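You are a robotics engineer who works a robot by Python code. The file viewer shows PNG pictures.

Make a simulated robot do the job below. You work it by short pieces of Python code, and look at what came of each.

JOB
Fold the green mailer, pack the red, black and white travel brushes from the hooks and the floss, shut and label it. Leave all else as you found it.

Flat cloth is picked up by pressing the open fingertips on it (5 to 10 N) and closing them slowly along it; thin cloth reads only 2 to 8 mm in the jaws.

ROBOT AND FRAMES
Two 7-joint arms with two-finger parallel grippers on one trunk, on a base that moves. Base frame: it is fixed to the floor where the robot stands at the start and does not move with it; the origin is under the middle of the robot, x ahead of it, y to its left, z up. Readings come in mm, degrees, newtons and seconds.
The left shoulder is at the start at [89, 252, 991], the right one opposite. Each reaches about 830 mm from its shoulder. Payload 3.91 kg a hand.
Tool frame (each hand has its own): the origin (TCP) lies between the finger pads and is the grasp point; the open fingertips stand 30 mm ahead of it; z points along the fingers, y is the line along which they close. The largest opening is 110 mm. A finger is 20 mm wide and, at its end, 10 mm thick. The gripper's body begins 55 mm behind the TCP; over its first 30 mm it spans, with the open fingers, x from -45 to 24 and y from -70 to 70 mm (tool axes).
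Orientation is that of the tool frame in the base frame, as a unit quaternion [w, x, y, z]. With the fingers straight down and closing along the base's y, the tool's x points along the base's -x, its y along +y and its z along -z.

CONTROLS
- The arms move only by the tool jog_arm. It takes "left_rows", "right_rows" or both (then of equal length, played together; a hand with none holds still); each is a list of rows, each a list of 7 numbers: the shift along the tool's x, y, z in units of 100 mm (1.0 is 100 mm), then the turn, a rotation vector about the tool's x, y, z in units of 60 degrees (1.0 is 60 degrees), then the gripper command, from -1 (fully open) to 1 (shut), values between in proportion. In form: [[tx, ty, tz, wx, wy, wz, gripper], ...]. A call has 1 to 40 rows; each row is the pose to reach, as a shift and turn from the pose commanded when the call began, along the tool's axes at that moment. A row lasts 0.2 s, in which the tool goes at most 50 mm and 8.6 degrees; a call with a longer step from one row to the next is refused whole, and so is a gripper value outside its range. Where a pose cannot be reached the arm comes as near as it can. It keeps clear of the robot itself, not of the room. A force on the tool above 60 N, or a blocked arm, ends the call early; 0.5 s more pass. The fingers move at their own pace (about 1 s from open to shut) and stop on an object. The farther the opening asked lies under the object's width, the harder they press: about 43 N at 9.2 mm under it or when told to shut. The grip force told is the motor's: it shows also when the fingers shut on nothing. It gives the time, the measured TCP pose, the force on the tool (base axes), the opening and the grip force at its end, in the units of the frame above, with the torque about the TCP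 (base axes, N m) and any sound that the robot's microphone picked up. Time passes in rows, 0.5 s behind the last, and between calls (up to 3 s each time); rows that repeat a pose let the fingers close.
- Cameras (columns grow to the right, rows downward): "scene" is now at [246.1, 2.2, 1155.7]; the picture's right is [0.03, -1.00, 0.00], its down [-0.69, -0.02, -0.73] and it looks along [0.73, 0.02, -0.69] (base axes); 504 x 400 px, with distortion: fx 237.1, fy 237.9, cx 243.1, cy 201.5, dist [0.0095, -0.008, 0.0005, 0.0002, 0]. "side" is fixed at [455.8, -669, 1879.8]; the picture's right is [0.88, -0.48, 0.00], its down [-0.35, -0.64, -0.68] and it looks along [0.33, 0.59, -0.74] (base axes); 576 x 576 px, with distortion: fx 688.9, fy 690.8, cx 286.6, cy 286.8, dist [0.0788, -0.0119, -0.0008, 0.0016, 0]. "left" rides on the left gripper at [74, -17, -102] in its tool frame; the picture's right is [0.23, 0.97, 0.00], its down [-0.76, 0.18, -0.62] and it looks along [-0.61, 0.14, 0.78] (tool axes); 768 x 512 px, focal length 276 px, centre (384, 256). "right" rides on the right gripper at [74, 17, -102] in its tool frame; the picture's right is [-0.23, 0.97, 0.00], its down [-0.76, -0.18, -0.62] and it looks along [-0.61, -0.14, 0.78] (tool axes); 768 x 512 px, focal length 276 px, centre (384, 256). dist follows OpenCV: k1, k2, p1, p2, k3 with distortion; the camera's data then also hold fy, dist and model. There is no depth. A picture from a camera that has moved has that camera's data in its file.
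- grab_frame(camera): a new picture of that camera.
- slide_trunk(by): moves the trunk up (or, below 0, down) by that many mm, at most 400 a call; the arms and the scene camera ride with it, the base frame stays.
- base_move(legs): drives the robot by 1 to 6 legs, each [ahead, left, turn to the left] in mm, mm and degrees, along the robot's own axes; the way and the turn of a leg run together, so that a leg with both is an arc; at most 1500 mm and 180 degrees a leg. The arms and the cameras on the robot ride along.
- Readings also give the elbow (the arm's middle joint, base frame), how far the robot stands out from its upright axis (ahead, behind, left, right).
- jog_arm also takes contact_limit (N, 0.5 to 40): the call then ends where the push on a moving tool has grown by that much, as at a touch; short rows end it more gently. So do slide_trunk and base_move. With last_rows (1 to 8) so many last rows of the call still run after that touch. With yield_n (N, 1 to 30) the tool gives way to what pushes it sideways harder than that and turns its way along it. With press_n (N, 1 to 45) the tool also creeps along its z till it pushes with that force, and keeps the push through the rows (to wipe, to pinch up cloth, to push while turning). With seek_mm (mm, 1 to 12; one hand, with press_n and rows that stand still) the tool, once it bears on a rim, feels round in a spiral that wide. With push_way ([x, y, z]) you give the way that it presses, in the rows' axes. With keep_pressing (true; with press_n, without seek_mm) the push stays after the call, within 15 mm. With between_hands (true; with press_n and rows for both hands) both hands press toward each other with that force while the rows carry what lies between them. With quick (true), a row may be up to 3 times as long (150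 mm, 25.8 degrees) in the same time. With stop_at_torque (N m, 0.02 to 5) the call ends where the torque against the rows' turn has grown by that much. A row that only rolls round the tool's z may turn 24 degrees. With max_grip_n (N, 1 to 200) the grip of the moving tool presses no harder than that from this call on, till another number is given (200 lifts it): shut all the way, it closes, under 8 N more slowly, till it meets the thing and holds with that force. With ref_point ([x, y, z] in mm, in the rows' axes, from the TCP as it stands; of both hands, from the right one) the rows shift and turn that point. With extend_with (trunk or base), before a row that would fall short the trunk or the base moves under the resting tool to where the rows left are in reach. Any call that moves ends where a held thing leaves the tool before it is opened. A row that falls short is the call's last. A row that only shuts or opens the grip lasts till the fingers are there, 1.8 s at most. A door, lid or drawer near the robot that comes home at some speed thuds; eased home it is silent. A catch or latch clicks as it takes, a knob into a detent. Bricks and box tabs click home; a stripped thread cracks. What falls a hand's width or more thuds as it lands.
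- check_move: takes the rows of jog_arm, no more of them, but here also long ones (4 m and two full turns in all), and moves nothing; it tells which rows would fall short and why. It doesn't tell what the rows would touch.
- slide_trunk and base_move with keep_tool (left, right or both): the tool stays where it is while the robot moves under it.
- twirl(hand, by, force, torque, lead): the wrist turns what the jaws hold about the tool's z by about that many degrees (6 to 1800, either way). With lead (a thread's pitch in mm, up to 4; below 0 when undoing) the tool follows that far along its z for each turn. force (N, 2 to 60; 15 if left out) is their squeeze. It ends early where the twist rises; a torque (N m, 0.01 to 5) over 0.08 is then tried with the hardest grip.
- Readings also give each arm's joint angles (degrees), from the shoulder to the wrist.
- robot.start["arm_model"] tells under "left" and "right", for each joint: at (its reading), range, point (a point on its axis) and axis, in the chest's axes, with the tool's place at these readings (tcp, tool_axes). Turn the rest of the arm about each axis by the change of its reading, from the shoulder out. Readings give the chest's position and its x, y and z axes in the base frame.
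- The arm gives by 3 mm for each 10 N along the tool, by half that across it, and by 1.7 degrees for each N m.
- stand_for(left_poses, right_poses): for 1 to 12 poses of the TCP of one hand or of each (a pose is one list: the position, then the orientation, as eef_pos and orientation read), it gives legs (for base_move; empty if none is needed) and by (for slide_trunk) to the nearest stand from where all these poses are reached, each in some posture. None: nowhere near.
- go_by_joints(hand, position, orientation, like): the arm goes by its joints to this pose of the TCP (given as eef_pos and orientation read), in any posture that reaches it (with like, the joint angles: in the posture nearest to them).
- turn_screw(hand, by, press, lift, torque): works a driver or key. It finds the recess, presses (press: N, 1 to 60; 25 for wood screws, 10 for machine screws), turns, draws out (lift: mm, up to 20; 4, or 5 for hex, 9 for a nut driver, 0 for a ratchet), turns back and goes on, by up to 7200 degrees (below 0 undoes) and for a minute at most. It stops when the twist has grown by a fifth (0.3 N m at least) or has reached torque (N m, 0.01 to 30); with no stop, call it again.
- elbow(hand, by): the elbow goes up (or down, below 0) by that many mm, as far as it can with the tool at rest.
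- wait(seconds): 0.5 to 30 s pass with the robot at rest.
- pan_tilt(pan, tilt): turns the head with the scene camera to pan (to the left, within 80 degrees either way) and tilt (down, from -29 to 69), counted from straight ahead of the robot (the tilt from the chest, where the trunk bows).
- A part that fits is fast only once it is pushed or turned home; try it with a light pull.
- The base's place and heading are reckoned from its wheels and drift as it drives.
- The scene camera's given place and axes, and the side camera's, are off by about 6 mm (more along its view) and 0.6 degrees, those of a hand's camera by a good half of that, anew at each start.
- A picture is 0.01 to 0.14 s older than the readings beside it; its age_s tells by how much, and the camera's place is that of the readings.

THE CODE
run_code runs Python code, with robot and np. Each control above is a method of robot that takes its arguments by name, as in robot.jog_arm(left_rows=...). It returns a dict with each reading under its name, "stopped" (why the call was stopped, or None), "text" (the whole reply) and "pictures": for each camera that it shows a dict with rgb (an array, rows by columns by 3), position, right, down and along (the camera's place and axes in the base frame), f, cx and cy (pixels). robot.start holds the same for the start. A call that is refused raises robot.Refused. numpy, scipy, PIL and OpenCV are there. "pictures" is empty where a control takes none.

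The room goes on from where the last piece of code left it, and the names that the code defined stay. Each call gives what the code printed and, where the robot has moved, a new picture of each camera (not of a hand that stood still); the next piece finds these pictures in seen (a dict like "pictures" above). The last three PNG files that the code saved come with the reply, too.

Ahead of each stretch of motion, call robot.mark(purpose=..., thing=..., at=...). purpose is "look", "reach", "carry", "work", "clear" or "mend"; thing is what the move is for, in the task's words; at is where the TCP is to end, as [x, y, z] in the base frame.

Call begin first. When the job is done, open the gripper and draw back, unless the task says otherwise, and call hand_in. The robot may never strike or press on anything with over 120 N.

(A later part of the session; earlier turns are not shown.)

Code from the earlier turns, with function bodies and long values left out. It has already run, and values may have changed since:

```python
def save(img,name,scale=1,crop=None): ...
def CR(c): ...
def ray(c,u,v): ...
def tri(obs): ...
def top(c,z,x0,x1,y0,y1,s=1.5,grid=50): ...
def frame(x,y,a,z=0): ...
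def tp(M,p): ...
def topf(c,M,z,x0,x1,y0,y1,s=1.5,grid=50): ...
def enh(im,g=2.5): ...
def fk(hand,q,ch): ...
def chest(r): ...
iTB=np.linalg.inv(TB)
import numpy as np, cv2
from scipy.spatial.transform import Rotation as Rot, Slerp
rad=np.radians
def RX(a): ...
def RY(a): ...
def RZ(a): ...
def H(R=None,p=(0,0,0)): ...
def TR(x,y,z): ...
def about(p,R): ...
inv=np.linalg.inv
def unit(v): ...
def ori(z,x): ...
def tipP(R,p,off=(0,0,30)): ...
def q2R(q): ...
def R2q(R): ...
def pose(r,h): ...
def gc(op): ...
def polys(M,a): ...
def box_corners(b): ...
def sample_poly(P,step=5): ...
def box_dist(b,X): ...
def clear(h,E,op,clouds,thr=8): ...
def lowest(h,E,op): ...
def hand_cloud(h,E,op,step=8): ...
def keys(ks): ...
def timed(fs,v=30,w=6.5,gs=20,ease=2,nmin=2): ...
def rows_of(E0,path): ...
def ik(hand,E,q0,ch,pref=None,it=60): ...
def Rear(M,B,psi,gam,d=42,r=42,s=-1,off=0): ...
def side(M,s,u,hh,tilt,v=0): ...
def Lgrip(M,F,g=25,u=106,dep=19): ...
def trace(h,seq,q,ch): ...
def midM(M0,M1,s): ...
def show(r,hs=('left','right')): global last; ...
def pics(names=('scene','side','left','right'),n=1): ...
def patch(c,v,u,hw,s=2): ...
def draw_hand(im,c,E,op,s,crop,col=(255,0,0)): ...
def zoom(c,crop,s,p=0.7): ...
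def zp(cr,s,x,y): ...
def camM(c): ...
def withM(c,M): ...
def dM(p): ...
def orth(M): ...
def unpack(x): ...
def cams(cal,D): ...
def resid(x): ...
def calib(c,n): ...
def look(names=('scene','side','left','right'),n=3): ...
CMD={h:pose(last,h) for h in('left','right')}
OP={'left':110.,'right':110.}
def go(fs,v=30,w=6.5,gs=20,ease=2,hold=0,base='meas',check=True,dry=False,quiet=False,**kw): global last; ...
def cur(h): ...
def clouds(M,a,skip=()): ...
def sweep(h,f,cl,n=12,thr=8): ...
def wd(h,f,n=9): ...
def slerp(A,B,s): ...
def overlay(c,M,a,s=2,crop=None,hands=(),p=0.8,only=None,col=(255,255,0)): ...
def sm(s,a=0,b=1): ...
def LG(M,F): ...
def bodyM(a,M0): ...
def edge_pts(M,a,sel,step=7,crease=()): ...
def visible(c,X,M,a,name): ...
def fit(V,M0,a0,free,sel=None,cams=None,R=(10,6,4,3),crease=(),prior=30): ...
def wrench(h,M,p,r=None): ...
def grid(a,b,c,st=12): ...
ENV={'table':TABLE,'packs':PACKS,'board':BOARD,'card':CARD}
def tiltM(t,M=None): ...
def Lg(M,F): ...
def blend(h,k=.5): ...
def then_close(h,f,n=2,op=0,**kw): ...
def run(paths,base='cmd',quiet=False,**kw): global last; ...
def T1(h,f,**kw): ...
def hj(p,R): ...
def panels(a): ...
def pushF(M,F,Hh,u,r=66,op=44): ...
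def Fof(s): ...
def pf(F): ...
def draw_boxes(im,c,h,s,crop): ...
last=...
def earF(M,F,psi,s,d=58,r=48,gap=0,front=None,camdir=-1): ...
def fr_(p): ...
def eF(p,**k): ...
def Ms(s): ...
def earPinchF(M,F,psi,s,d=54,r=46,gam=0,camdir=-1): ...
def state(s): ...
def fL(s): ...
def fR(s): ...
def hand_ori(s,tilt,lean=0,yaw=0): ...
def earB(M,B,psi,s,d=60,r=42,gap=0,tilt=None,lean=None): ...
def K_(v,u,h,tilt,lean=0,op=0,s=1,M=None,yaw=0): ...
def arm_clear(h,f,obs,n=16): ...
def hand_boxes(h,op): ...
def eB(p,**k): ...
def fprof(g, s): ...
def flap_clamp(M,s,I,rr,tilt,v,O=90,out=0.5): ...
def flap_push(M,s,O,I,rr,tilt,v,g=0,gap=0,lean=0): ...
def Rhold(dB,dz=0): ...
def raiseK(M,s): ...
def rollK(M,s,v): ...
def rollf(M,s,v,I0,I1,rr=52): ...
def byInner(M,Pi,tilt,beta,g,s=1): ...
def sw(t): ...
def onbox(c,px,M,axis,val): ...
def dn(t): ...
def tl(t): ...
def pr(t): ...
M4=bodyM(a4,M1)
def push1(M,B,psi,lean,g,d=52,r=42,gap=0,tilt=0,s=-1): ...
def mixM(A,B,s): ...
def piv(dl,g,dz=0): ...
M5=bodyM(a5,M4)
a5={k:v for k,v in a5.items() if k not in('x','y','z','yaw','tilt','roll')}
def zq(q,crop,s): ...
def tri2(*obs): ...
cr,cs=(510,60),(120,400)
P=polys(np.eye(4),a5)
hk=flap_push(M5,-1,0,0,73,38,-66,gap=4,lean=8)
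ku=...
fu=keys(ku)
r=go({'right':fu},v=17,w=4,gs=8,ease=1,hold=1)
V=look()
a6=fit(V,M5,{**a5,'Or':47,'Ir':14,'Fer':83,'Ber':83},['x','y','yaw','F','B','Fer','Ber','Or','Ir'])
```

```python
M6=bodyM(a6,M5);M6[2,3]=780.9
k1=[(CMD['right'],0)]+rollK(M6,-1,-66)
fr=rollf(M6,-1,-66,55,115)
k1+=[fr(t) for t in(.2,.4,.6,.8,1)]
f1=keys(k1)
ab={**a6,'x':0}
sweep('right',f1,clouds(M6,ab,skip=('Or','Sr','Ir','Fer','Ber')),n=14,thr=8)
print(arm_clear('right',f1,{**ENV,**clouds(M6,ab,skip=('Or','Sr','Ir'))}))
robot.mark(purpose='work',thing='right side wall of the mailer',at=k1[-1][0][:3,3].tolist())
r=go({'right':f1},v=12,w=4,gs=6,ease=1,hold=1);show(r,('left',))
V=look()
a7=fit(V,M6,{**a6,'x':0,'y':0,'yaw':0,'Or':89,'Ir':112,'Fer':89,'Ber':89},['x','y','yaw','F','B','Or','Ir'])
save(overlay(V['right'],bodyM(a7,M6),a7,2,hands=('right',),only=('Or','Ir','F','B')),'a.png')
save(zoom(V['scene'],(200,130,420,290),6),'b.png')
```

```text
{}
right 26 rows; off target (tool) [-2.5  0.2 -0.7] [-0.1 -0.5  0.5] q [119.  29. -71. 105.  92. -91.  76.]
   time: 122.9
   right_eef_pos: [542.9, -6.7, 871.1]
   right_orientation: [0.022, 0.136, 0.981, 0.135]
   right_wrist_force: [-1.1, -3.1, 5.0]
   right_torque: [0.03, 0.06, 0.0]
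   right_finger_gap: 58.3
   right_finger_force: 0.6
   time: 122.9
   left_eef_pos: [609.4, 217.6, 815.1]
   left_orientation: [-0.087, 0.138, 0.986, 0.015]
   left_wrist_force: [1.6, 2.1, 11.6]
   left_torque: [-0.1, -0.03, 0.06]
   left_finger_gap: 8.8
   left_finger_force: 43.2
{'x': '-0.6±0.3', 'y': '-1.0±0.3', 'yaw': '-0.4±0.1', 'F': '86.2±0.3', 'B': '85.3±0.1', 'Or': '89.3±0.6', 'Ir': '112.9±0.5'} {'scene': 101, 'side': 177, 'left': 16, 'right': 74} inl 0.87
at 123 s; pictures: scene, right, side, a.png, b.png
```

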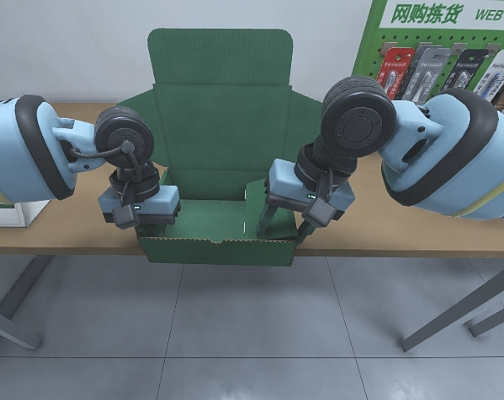

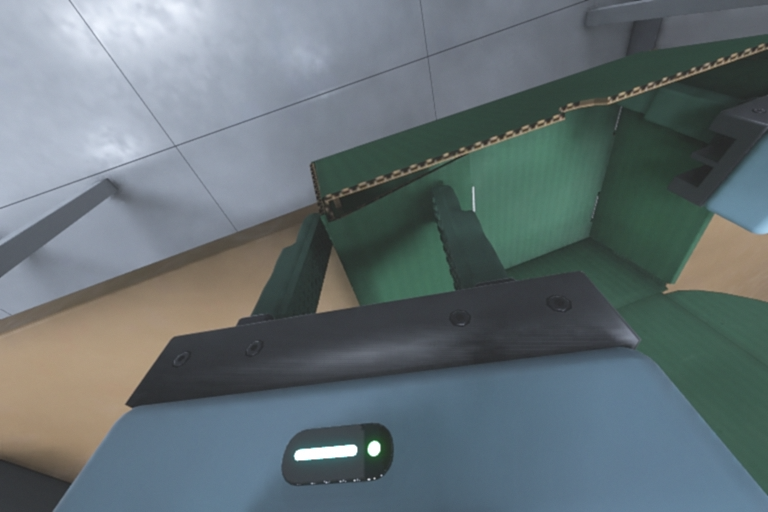

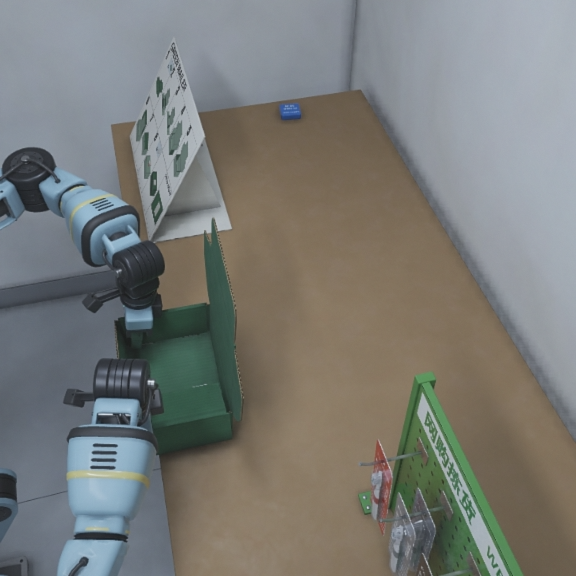

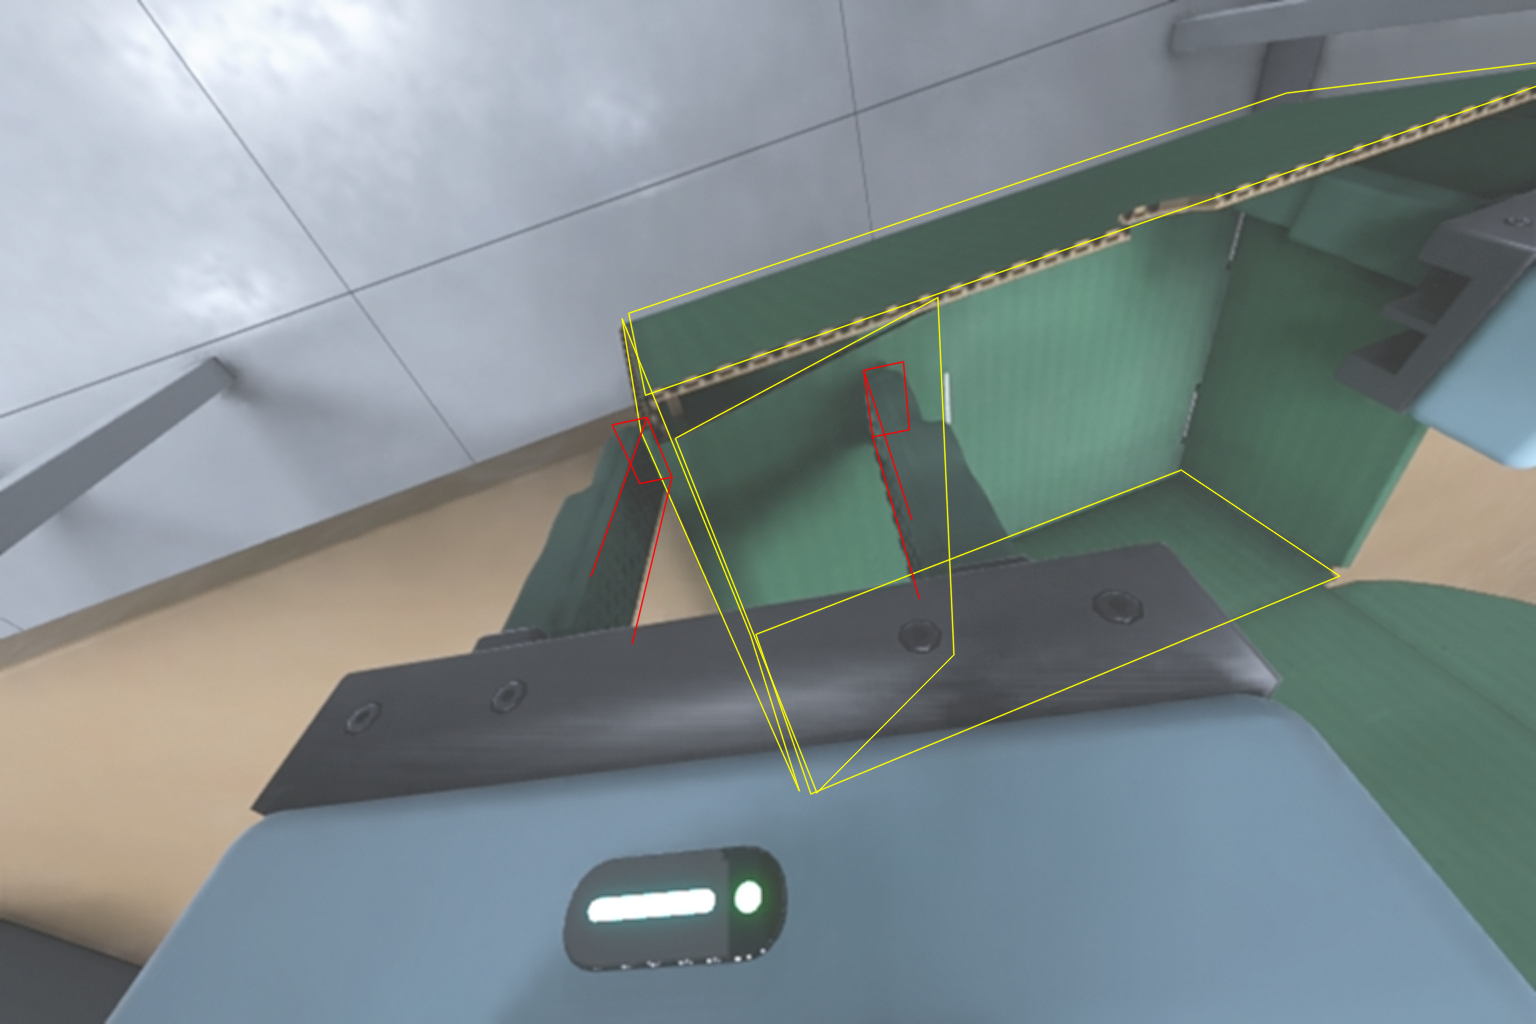

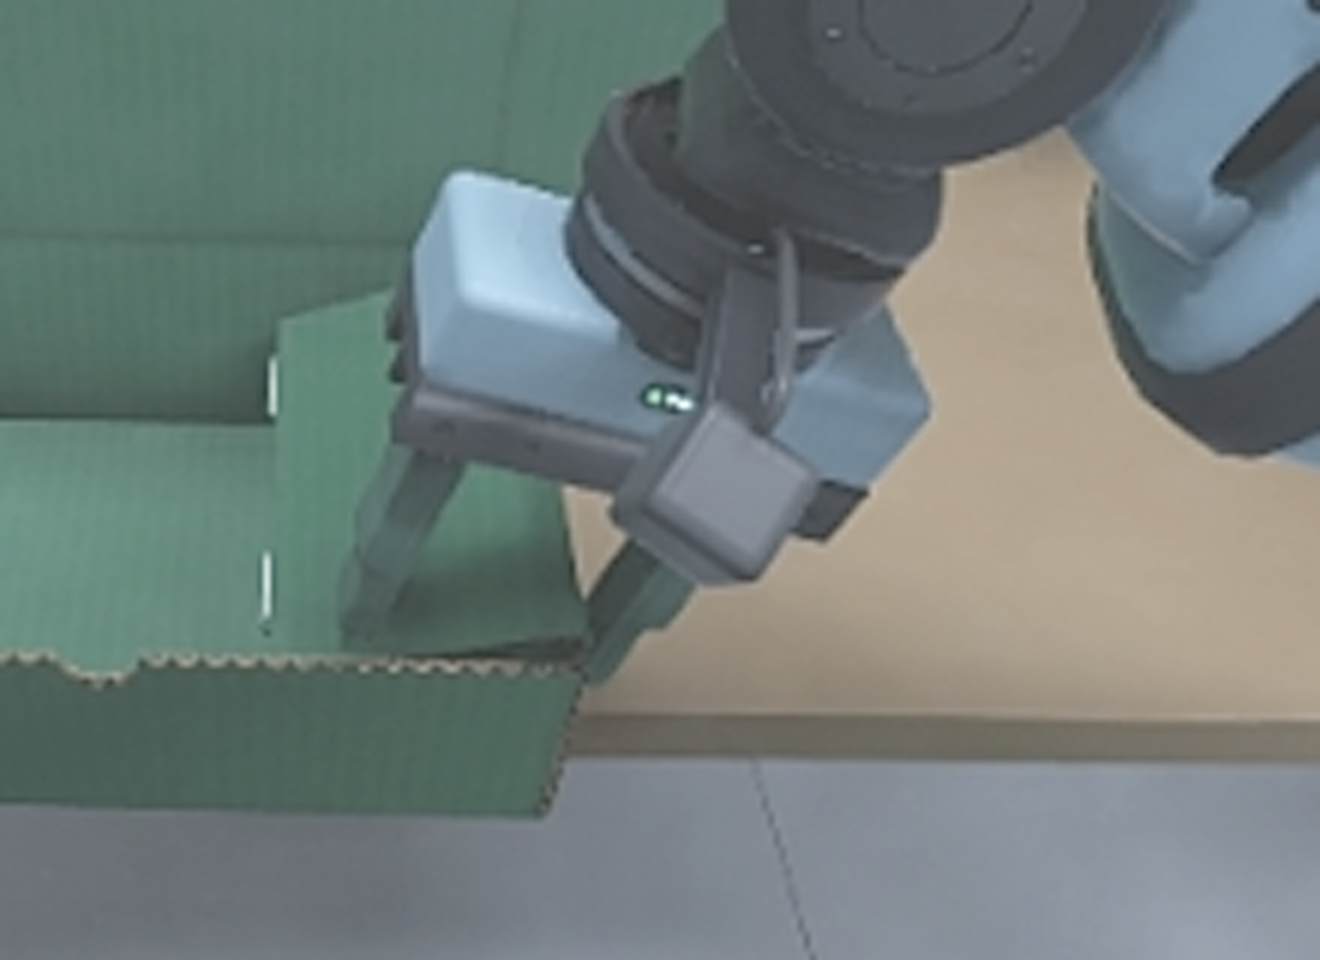

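```python
M7=mixM(M6,bodyM(a7,M6),.6);M7[2,3]=780.9
fr=rollf(M7,-1,-65,115,179)
p1=T1('right',keys([(CMD['right'],OP['right'])]+[fr(t) for t in np.linspace(0,1,8)[1:]]),v=8,w=3,gs=5,ease=1)
def dnr(t): return M7@tipP(hand_ori(-1,0,-12*min(1,1.4*t)),[-64-2*t,-124.3,33-24*t]),7.3
p2=[dnr(t) for t in np.linspace(0,1,7)]+[dnr(1)]
print(len(p1),arm_clear('right',dnr,{**ENV,**clouds(M7,ab,skip=('Or','Sr','Ir'))}))
robot.mark(purpose='work',thing='right side wall of the mailer',at=p2[-1][0][:3,3].tolist())
r=run({'right':p1+p2});show(r,('left',))
X=inv(M7)@pose(last,'right');print(tp(X,[0,0,30]),tp(X,[-23,0,-55]), wrench('right',M7,[-65,-124.7,20]))
V=look(n=4)
save(zoom(V['right'],(308,140,428,310),7,p=.45),'c.png')
save(zoom(V['left'],(0,60,300,400),3,p=.6),'a.png')
```

```text
11 {'L': (70, 0.73), 'T': (74, 0.73), 'Wr': (70, 0.73)}
right 19 rows; off target (tool) [  3.2   2.7 -26.1] [-2.  -1.7 -0.4] q [ 124.   23.  -80.   93.   99. -100.   72.]
   time: 126.7
   right_eef_pos: [544.7, -20.1, 845.5]
   right_orientation: [-0.087, 0.132, 0.987, 0.029]
   right_wrist_force: [-4.3, -0.4, 56.9]
   right_torque: [0.37, -0.36, 0.01]
   right_finger_gap: 17.9
   right_finger_force: 37.3
   time: 126.7
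   left_eef_pos: [607.9, 218.0, 814.4]
   left_orientation: [-0.081, 0.137, 0.987, 0.014]
   left_wrist_force: [3.5, -1.3, 8.5]
   left_torque: [-0.19, -0.33, 0.14]
   left_finger_gap: 8.8
   left_finger_force: 42.6
[ -62.8 -120.6   35. ] [ -24.9 -123.4  114.4] ([-4.04, -1.58, 56.9], [0.698, -0.859, 0.01])
at 127 s; pictures: scene, right, side, c.png, a.png
```

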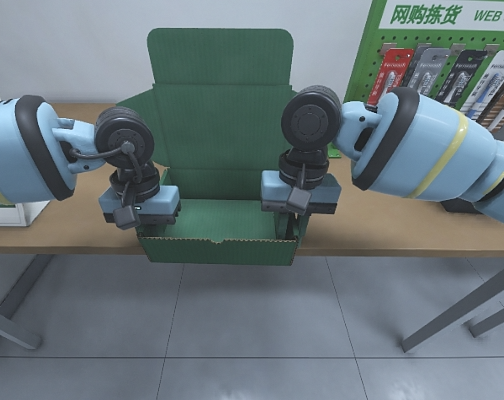

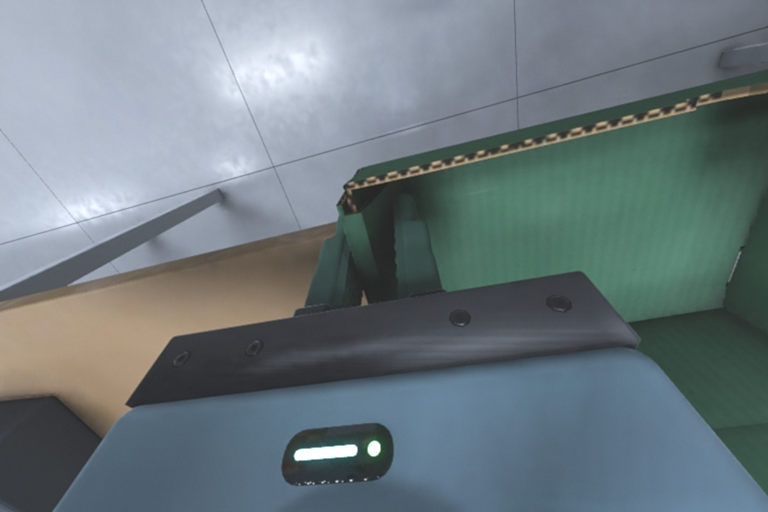

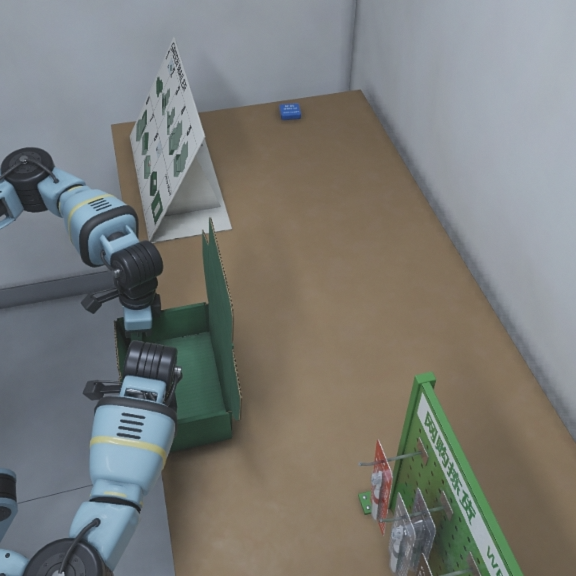

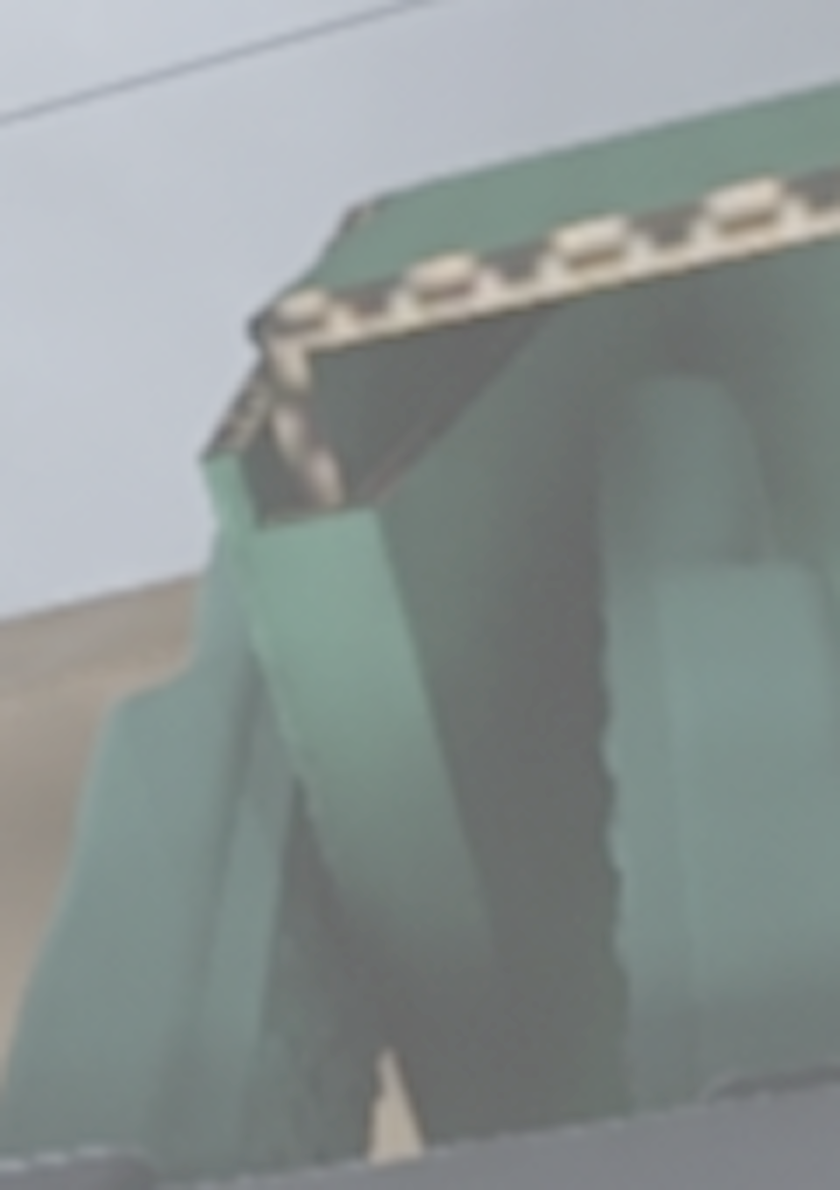

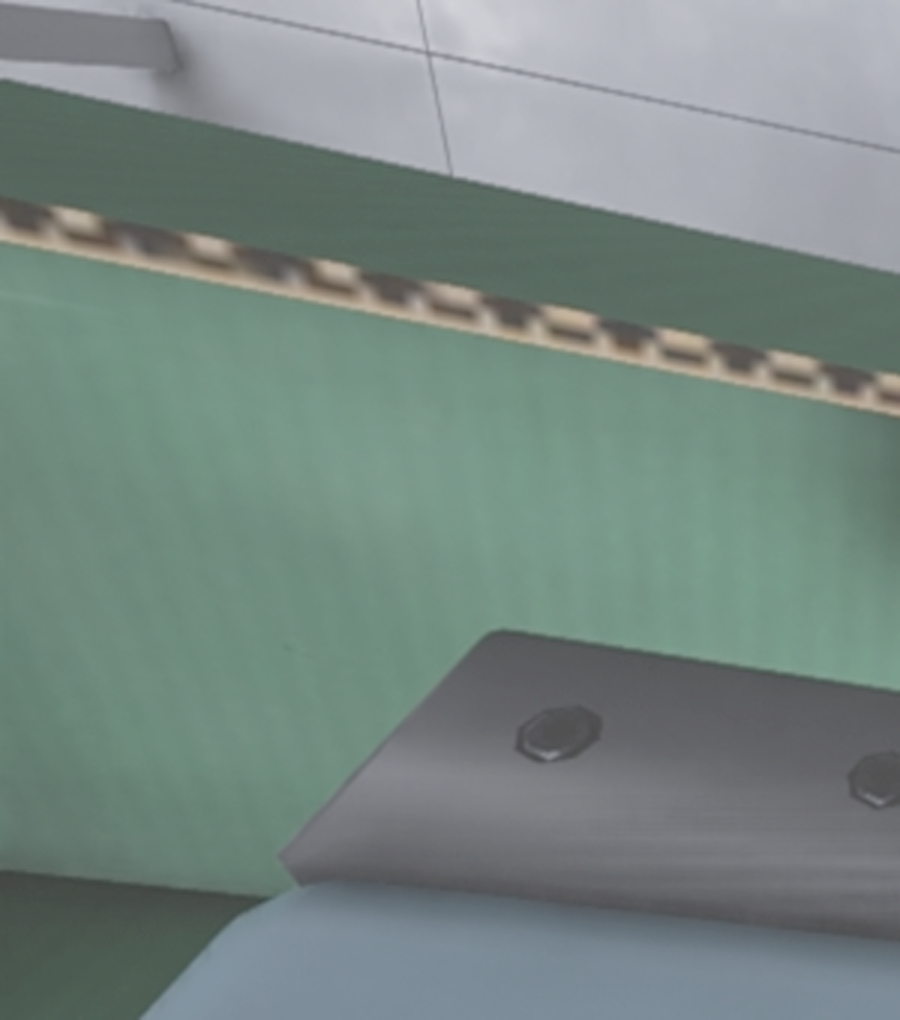

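```python
def low(ui,uo,h,tilt=-1.5,v=-65): return M7@tipP(hand_ori(-1,tilt,-12),[v,-(ui+uo)/2,h]),uo-ui
kA=[(CMD['right'],OP['right']),low(111.5,130,34,0,-64.5),low(107.5,131,24,-1),low(104.5,131.5,13)]
pA=T1('right',keys(kA),v=11,w=3,gs=6,ease=1)
pC=[low(104.5+20*t,131.5+.3*t,13+2*t) for t in np.linspace(0,1,8)[1:]];pC+=[pC[-1]]*2
robot.mark(purpose='mend',thing='right side wall of the mailer',at=pC[-1][0][:3,3].tolist())
r=run({'right':pA+pC});show(r,('left',))
X=inv(M7)@pose(last,'right');print(tp(X,[0,0,30]),tp(X,[-23,0,-55]), wrench('right',M7,[-65,-124.7,20]))
V=look(n=4)
save(zoom(V['right'],(308,140,428,310),7,p=.45),'c.png')
```

```text
right 15 rows; off target (tool) [-1.6  2.3 -1.1] [-1.2 -0.6  0.2] q [ 122.   22.  -82.   92.   98. -101.   72.]
   time: 129.8
   right_eef_pos: [544.2, -23.5, 826.0]
   right_orientation: [-0.099, 0.135, 0.986, 0.01]
   right_wrist_force: [1.8, 5.0, 5.3]
   right_mean force: [2.68, 5.33, 5.05]
   right_torque: [0.29, -0.07, -0.09]
   right_finger_gap: 9.4
   right_finger_force: 8.0
   time: 129.8
   left_eef_pos: [609.2, 218.3, 815.8]
   left_orientation: [-0.088, 0.137, 0.987, 0.013]
   left_wrist_force: [-1.2, 0.0, 11.3]
   left_mean force: [-0.61, 0.83, 11.51]
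   left_torque: [-0.1, -0.06, 0.25]
   left_finger_gap: 8.8
   left_finger_force: 43.7
[ -62.9 -125.2   15.6] [ -23.6 -124.8   94.4] ([1.17, 5.85, 5.05], [0.15, -0.002, -0.043])
at 130 s; pictures: scene, right, side, c.png
```

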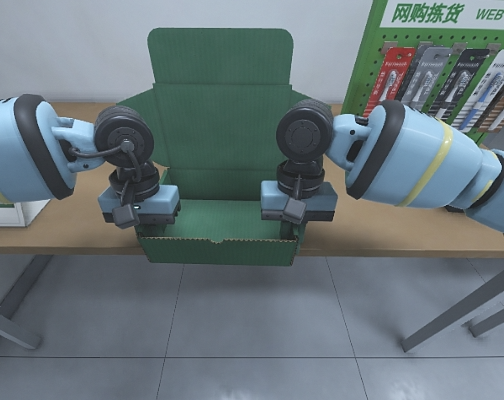

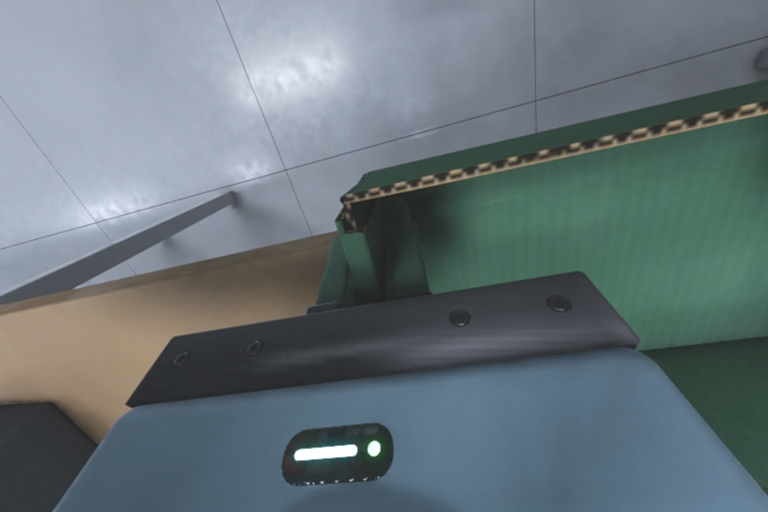

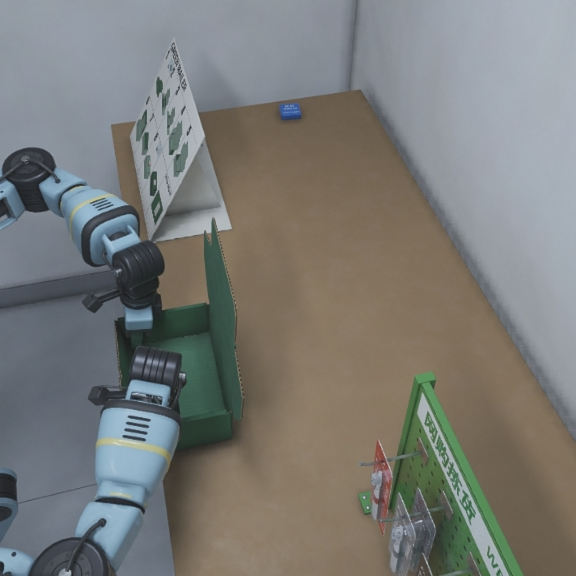

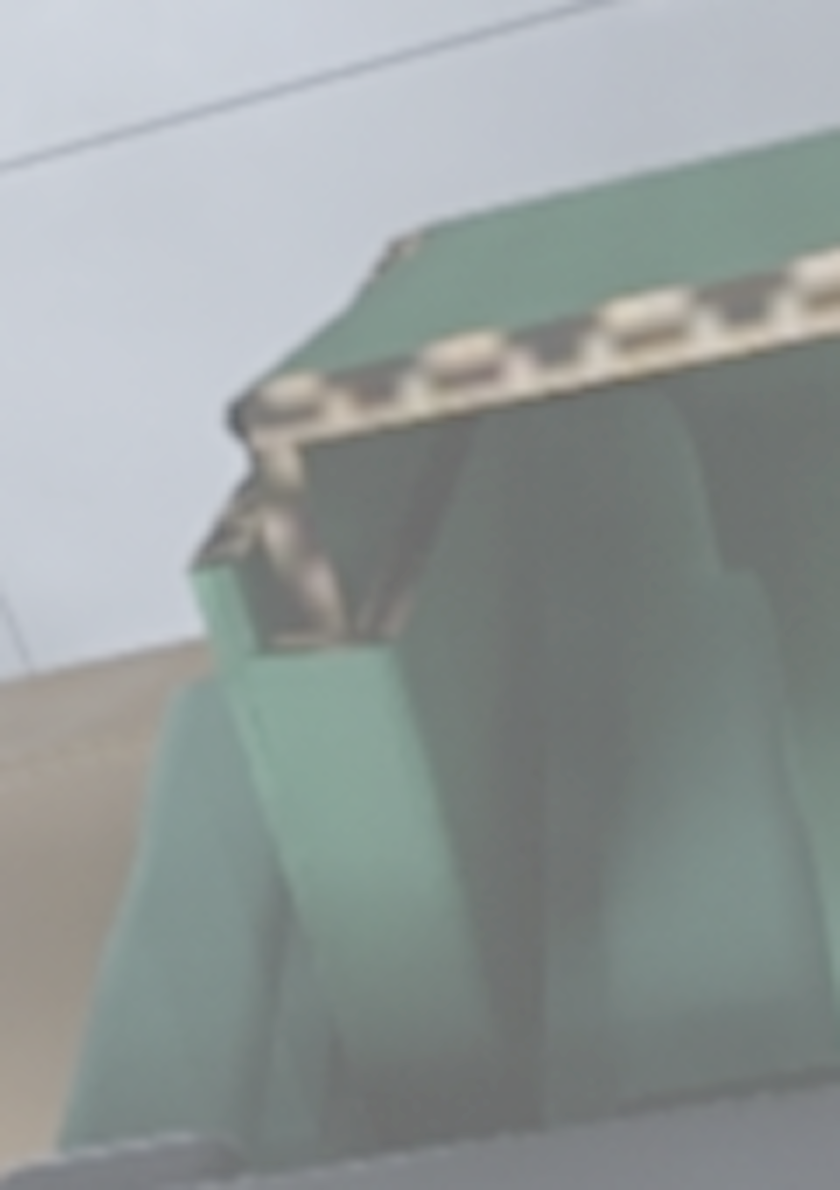

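```python
Ea=CMD['right'].copy();pe=tp(Ea,[-23,0,-55]);uax=M7[:3,1]
def pr(t):
    E=about(pe,Rot.from_rotvec(uax*rad(2.5*t)).as_matrix())@Ea
    return TR(*(uax*1.3*t))@TR(0,0,-26*t)@E,7.3
Xe=inv(M7)@pr(1)[0];print(tp(Xe,[0,0,30]),tp(Xe,[-23,0,-55]),Xe[:3,2]);assert Xe[0,2]<-0.22
pth=[pr(t) for t in np.linspace(0,1,8)[1:]]+[pr(1)]*3
robot.mark(purpose='work',thing='tabs of the right side wall',at=pth[-1][0][:3,3].tolist())
r=run({'right':pth});show(r,('left',))
X=inv(M7)@pose(last,'right');print(tp(X,[0,0,30]),tp(X,[-23,0,-55]), wrench('right',M7,[-65,-124.7,20]))
V=look(n=4)
save(zoom(V['right'],(308,140,428,310),7,p=.45),'c.png')
```

```text
[ -68.4 -126.8   -9.2] [ -24.8 -124.6   67.3] [-0.3 -0.  -1. ]
right 10 rows; off target (tool) [ -0.3   0.2 -15.9] [-1.  -2.6  0.3] q [ 122.   22.  -83.   91.   98. -100.   71.]
   time: 131.9
   right_eef_pos: [544.5, -24.0, 816.2]
   right_orientation: [-0.103, 0.135, 0.985, 0.009]
   right_wrist_force: [0.8, -1.6, 34.4]
   right_mean force: [1.54, -1.35, 34.8]
   right_torque: [0.07, -0.98, -0.01]
   right_finger_gap: 9.5
   right_finger_force: 8.6
   heard: click, click
   time: 131.9
   left_eef_pos: [609.3, 218.1, 815.8]
   left_orientation: [-0.09, 0.137, 0.986, 0.015]
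   left_wrist_force: [3.7, -0.5, 9.6]
   left_mean force: [3.37, -0.24, 10.55]
   left_torque: [-0.02, 0.14, 0.15]
   left_finger_gap: 8.8
   left_finger_force: 43.1
   heard: click, click
[ -62.7 -125.7    5.8] [ -22.8 -125.    84.3] ([1.84, -0.92, 34.8], [0.318, -1.191, -0.017])
at 132 s; pictures: scene, right, side, c.png
```

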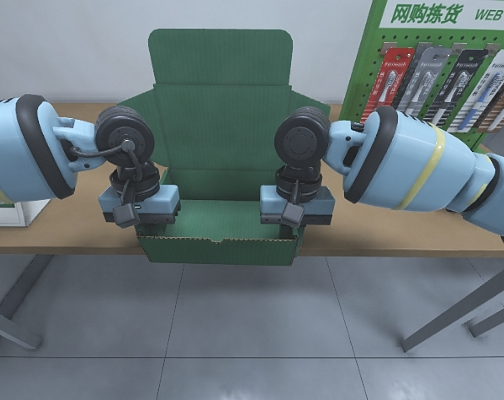

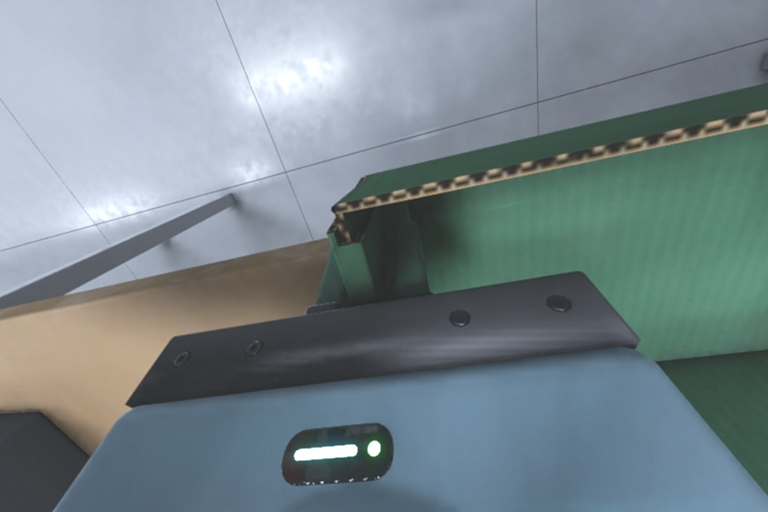

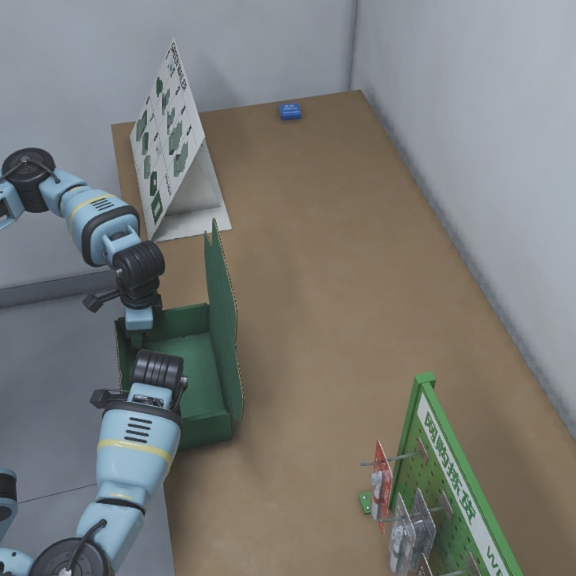

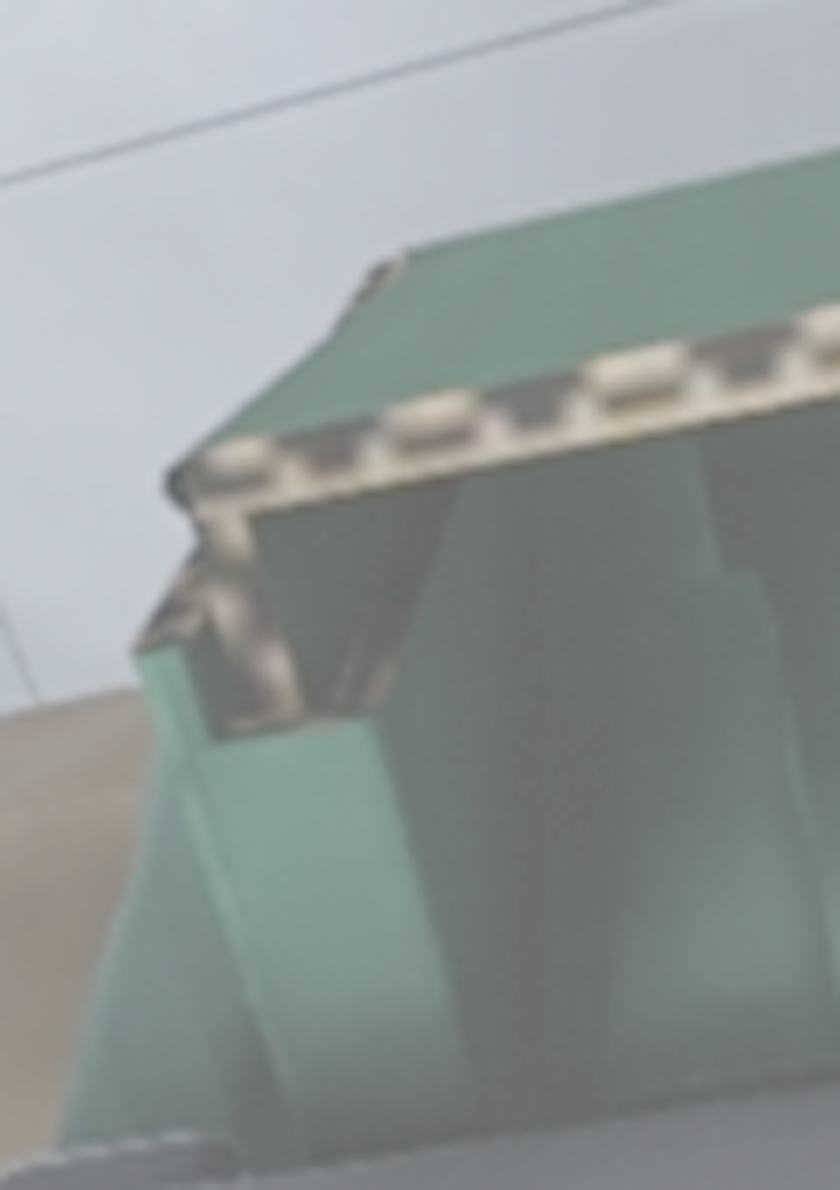

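```python
S0=robot.start['pictures'];print(S0.keys())
save(S0['scene']['rgb'],'a.png',3)
save(zoom(V['side'],(336,350,576,576),6,p=.8),'b.png')
save(S0['right']['rgb'],'c.png',2)
```

```text
dict_keys(['scene', 'right', 'left', 'side'])
at 132 s; pictures: a.png, b.png, c.png
```

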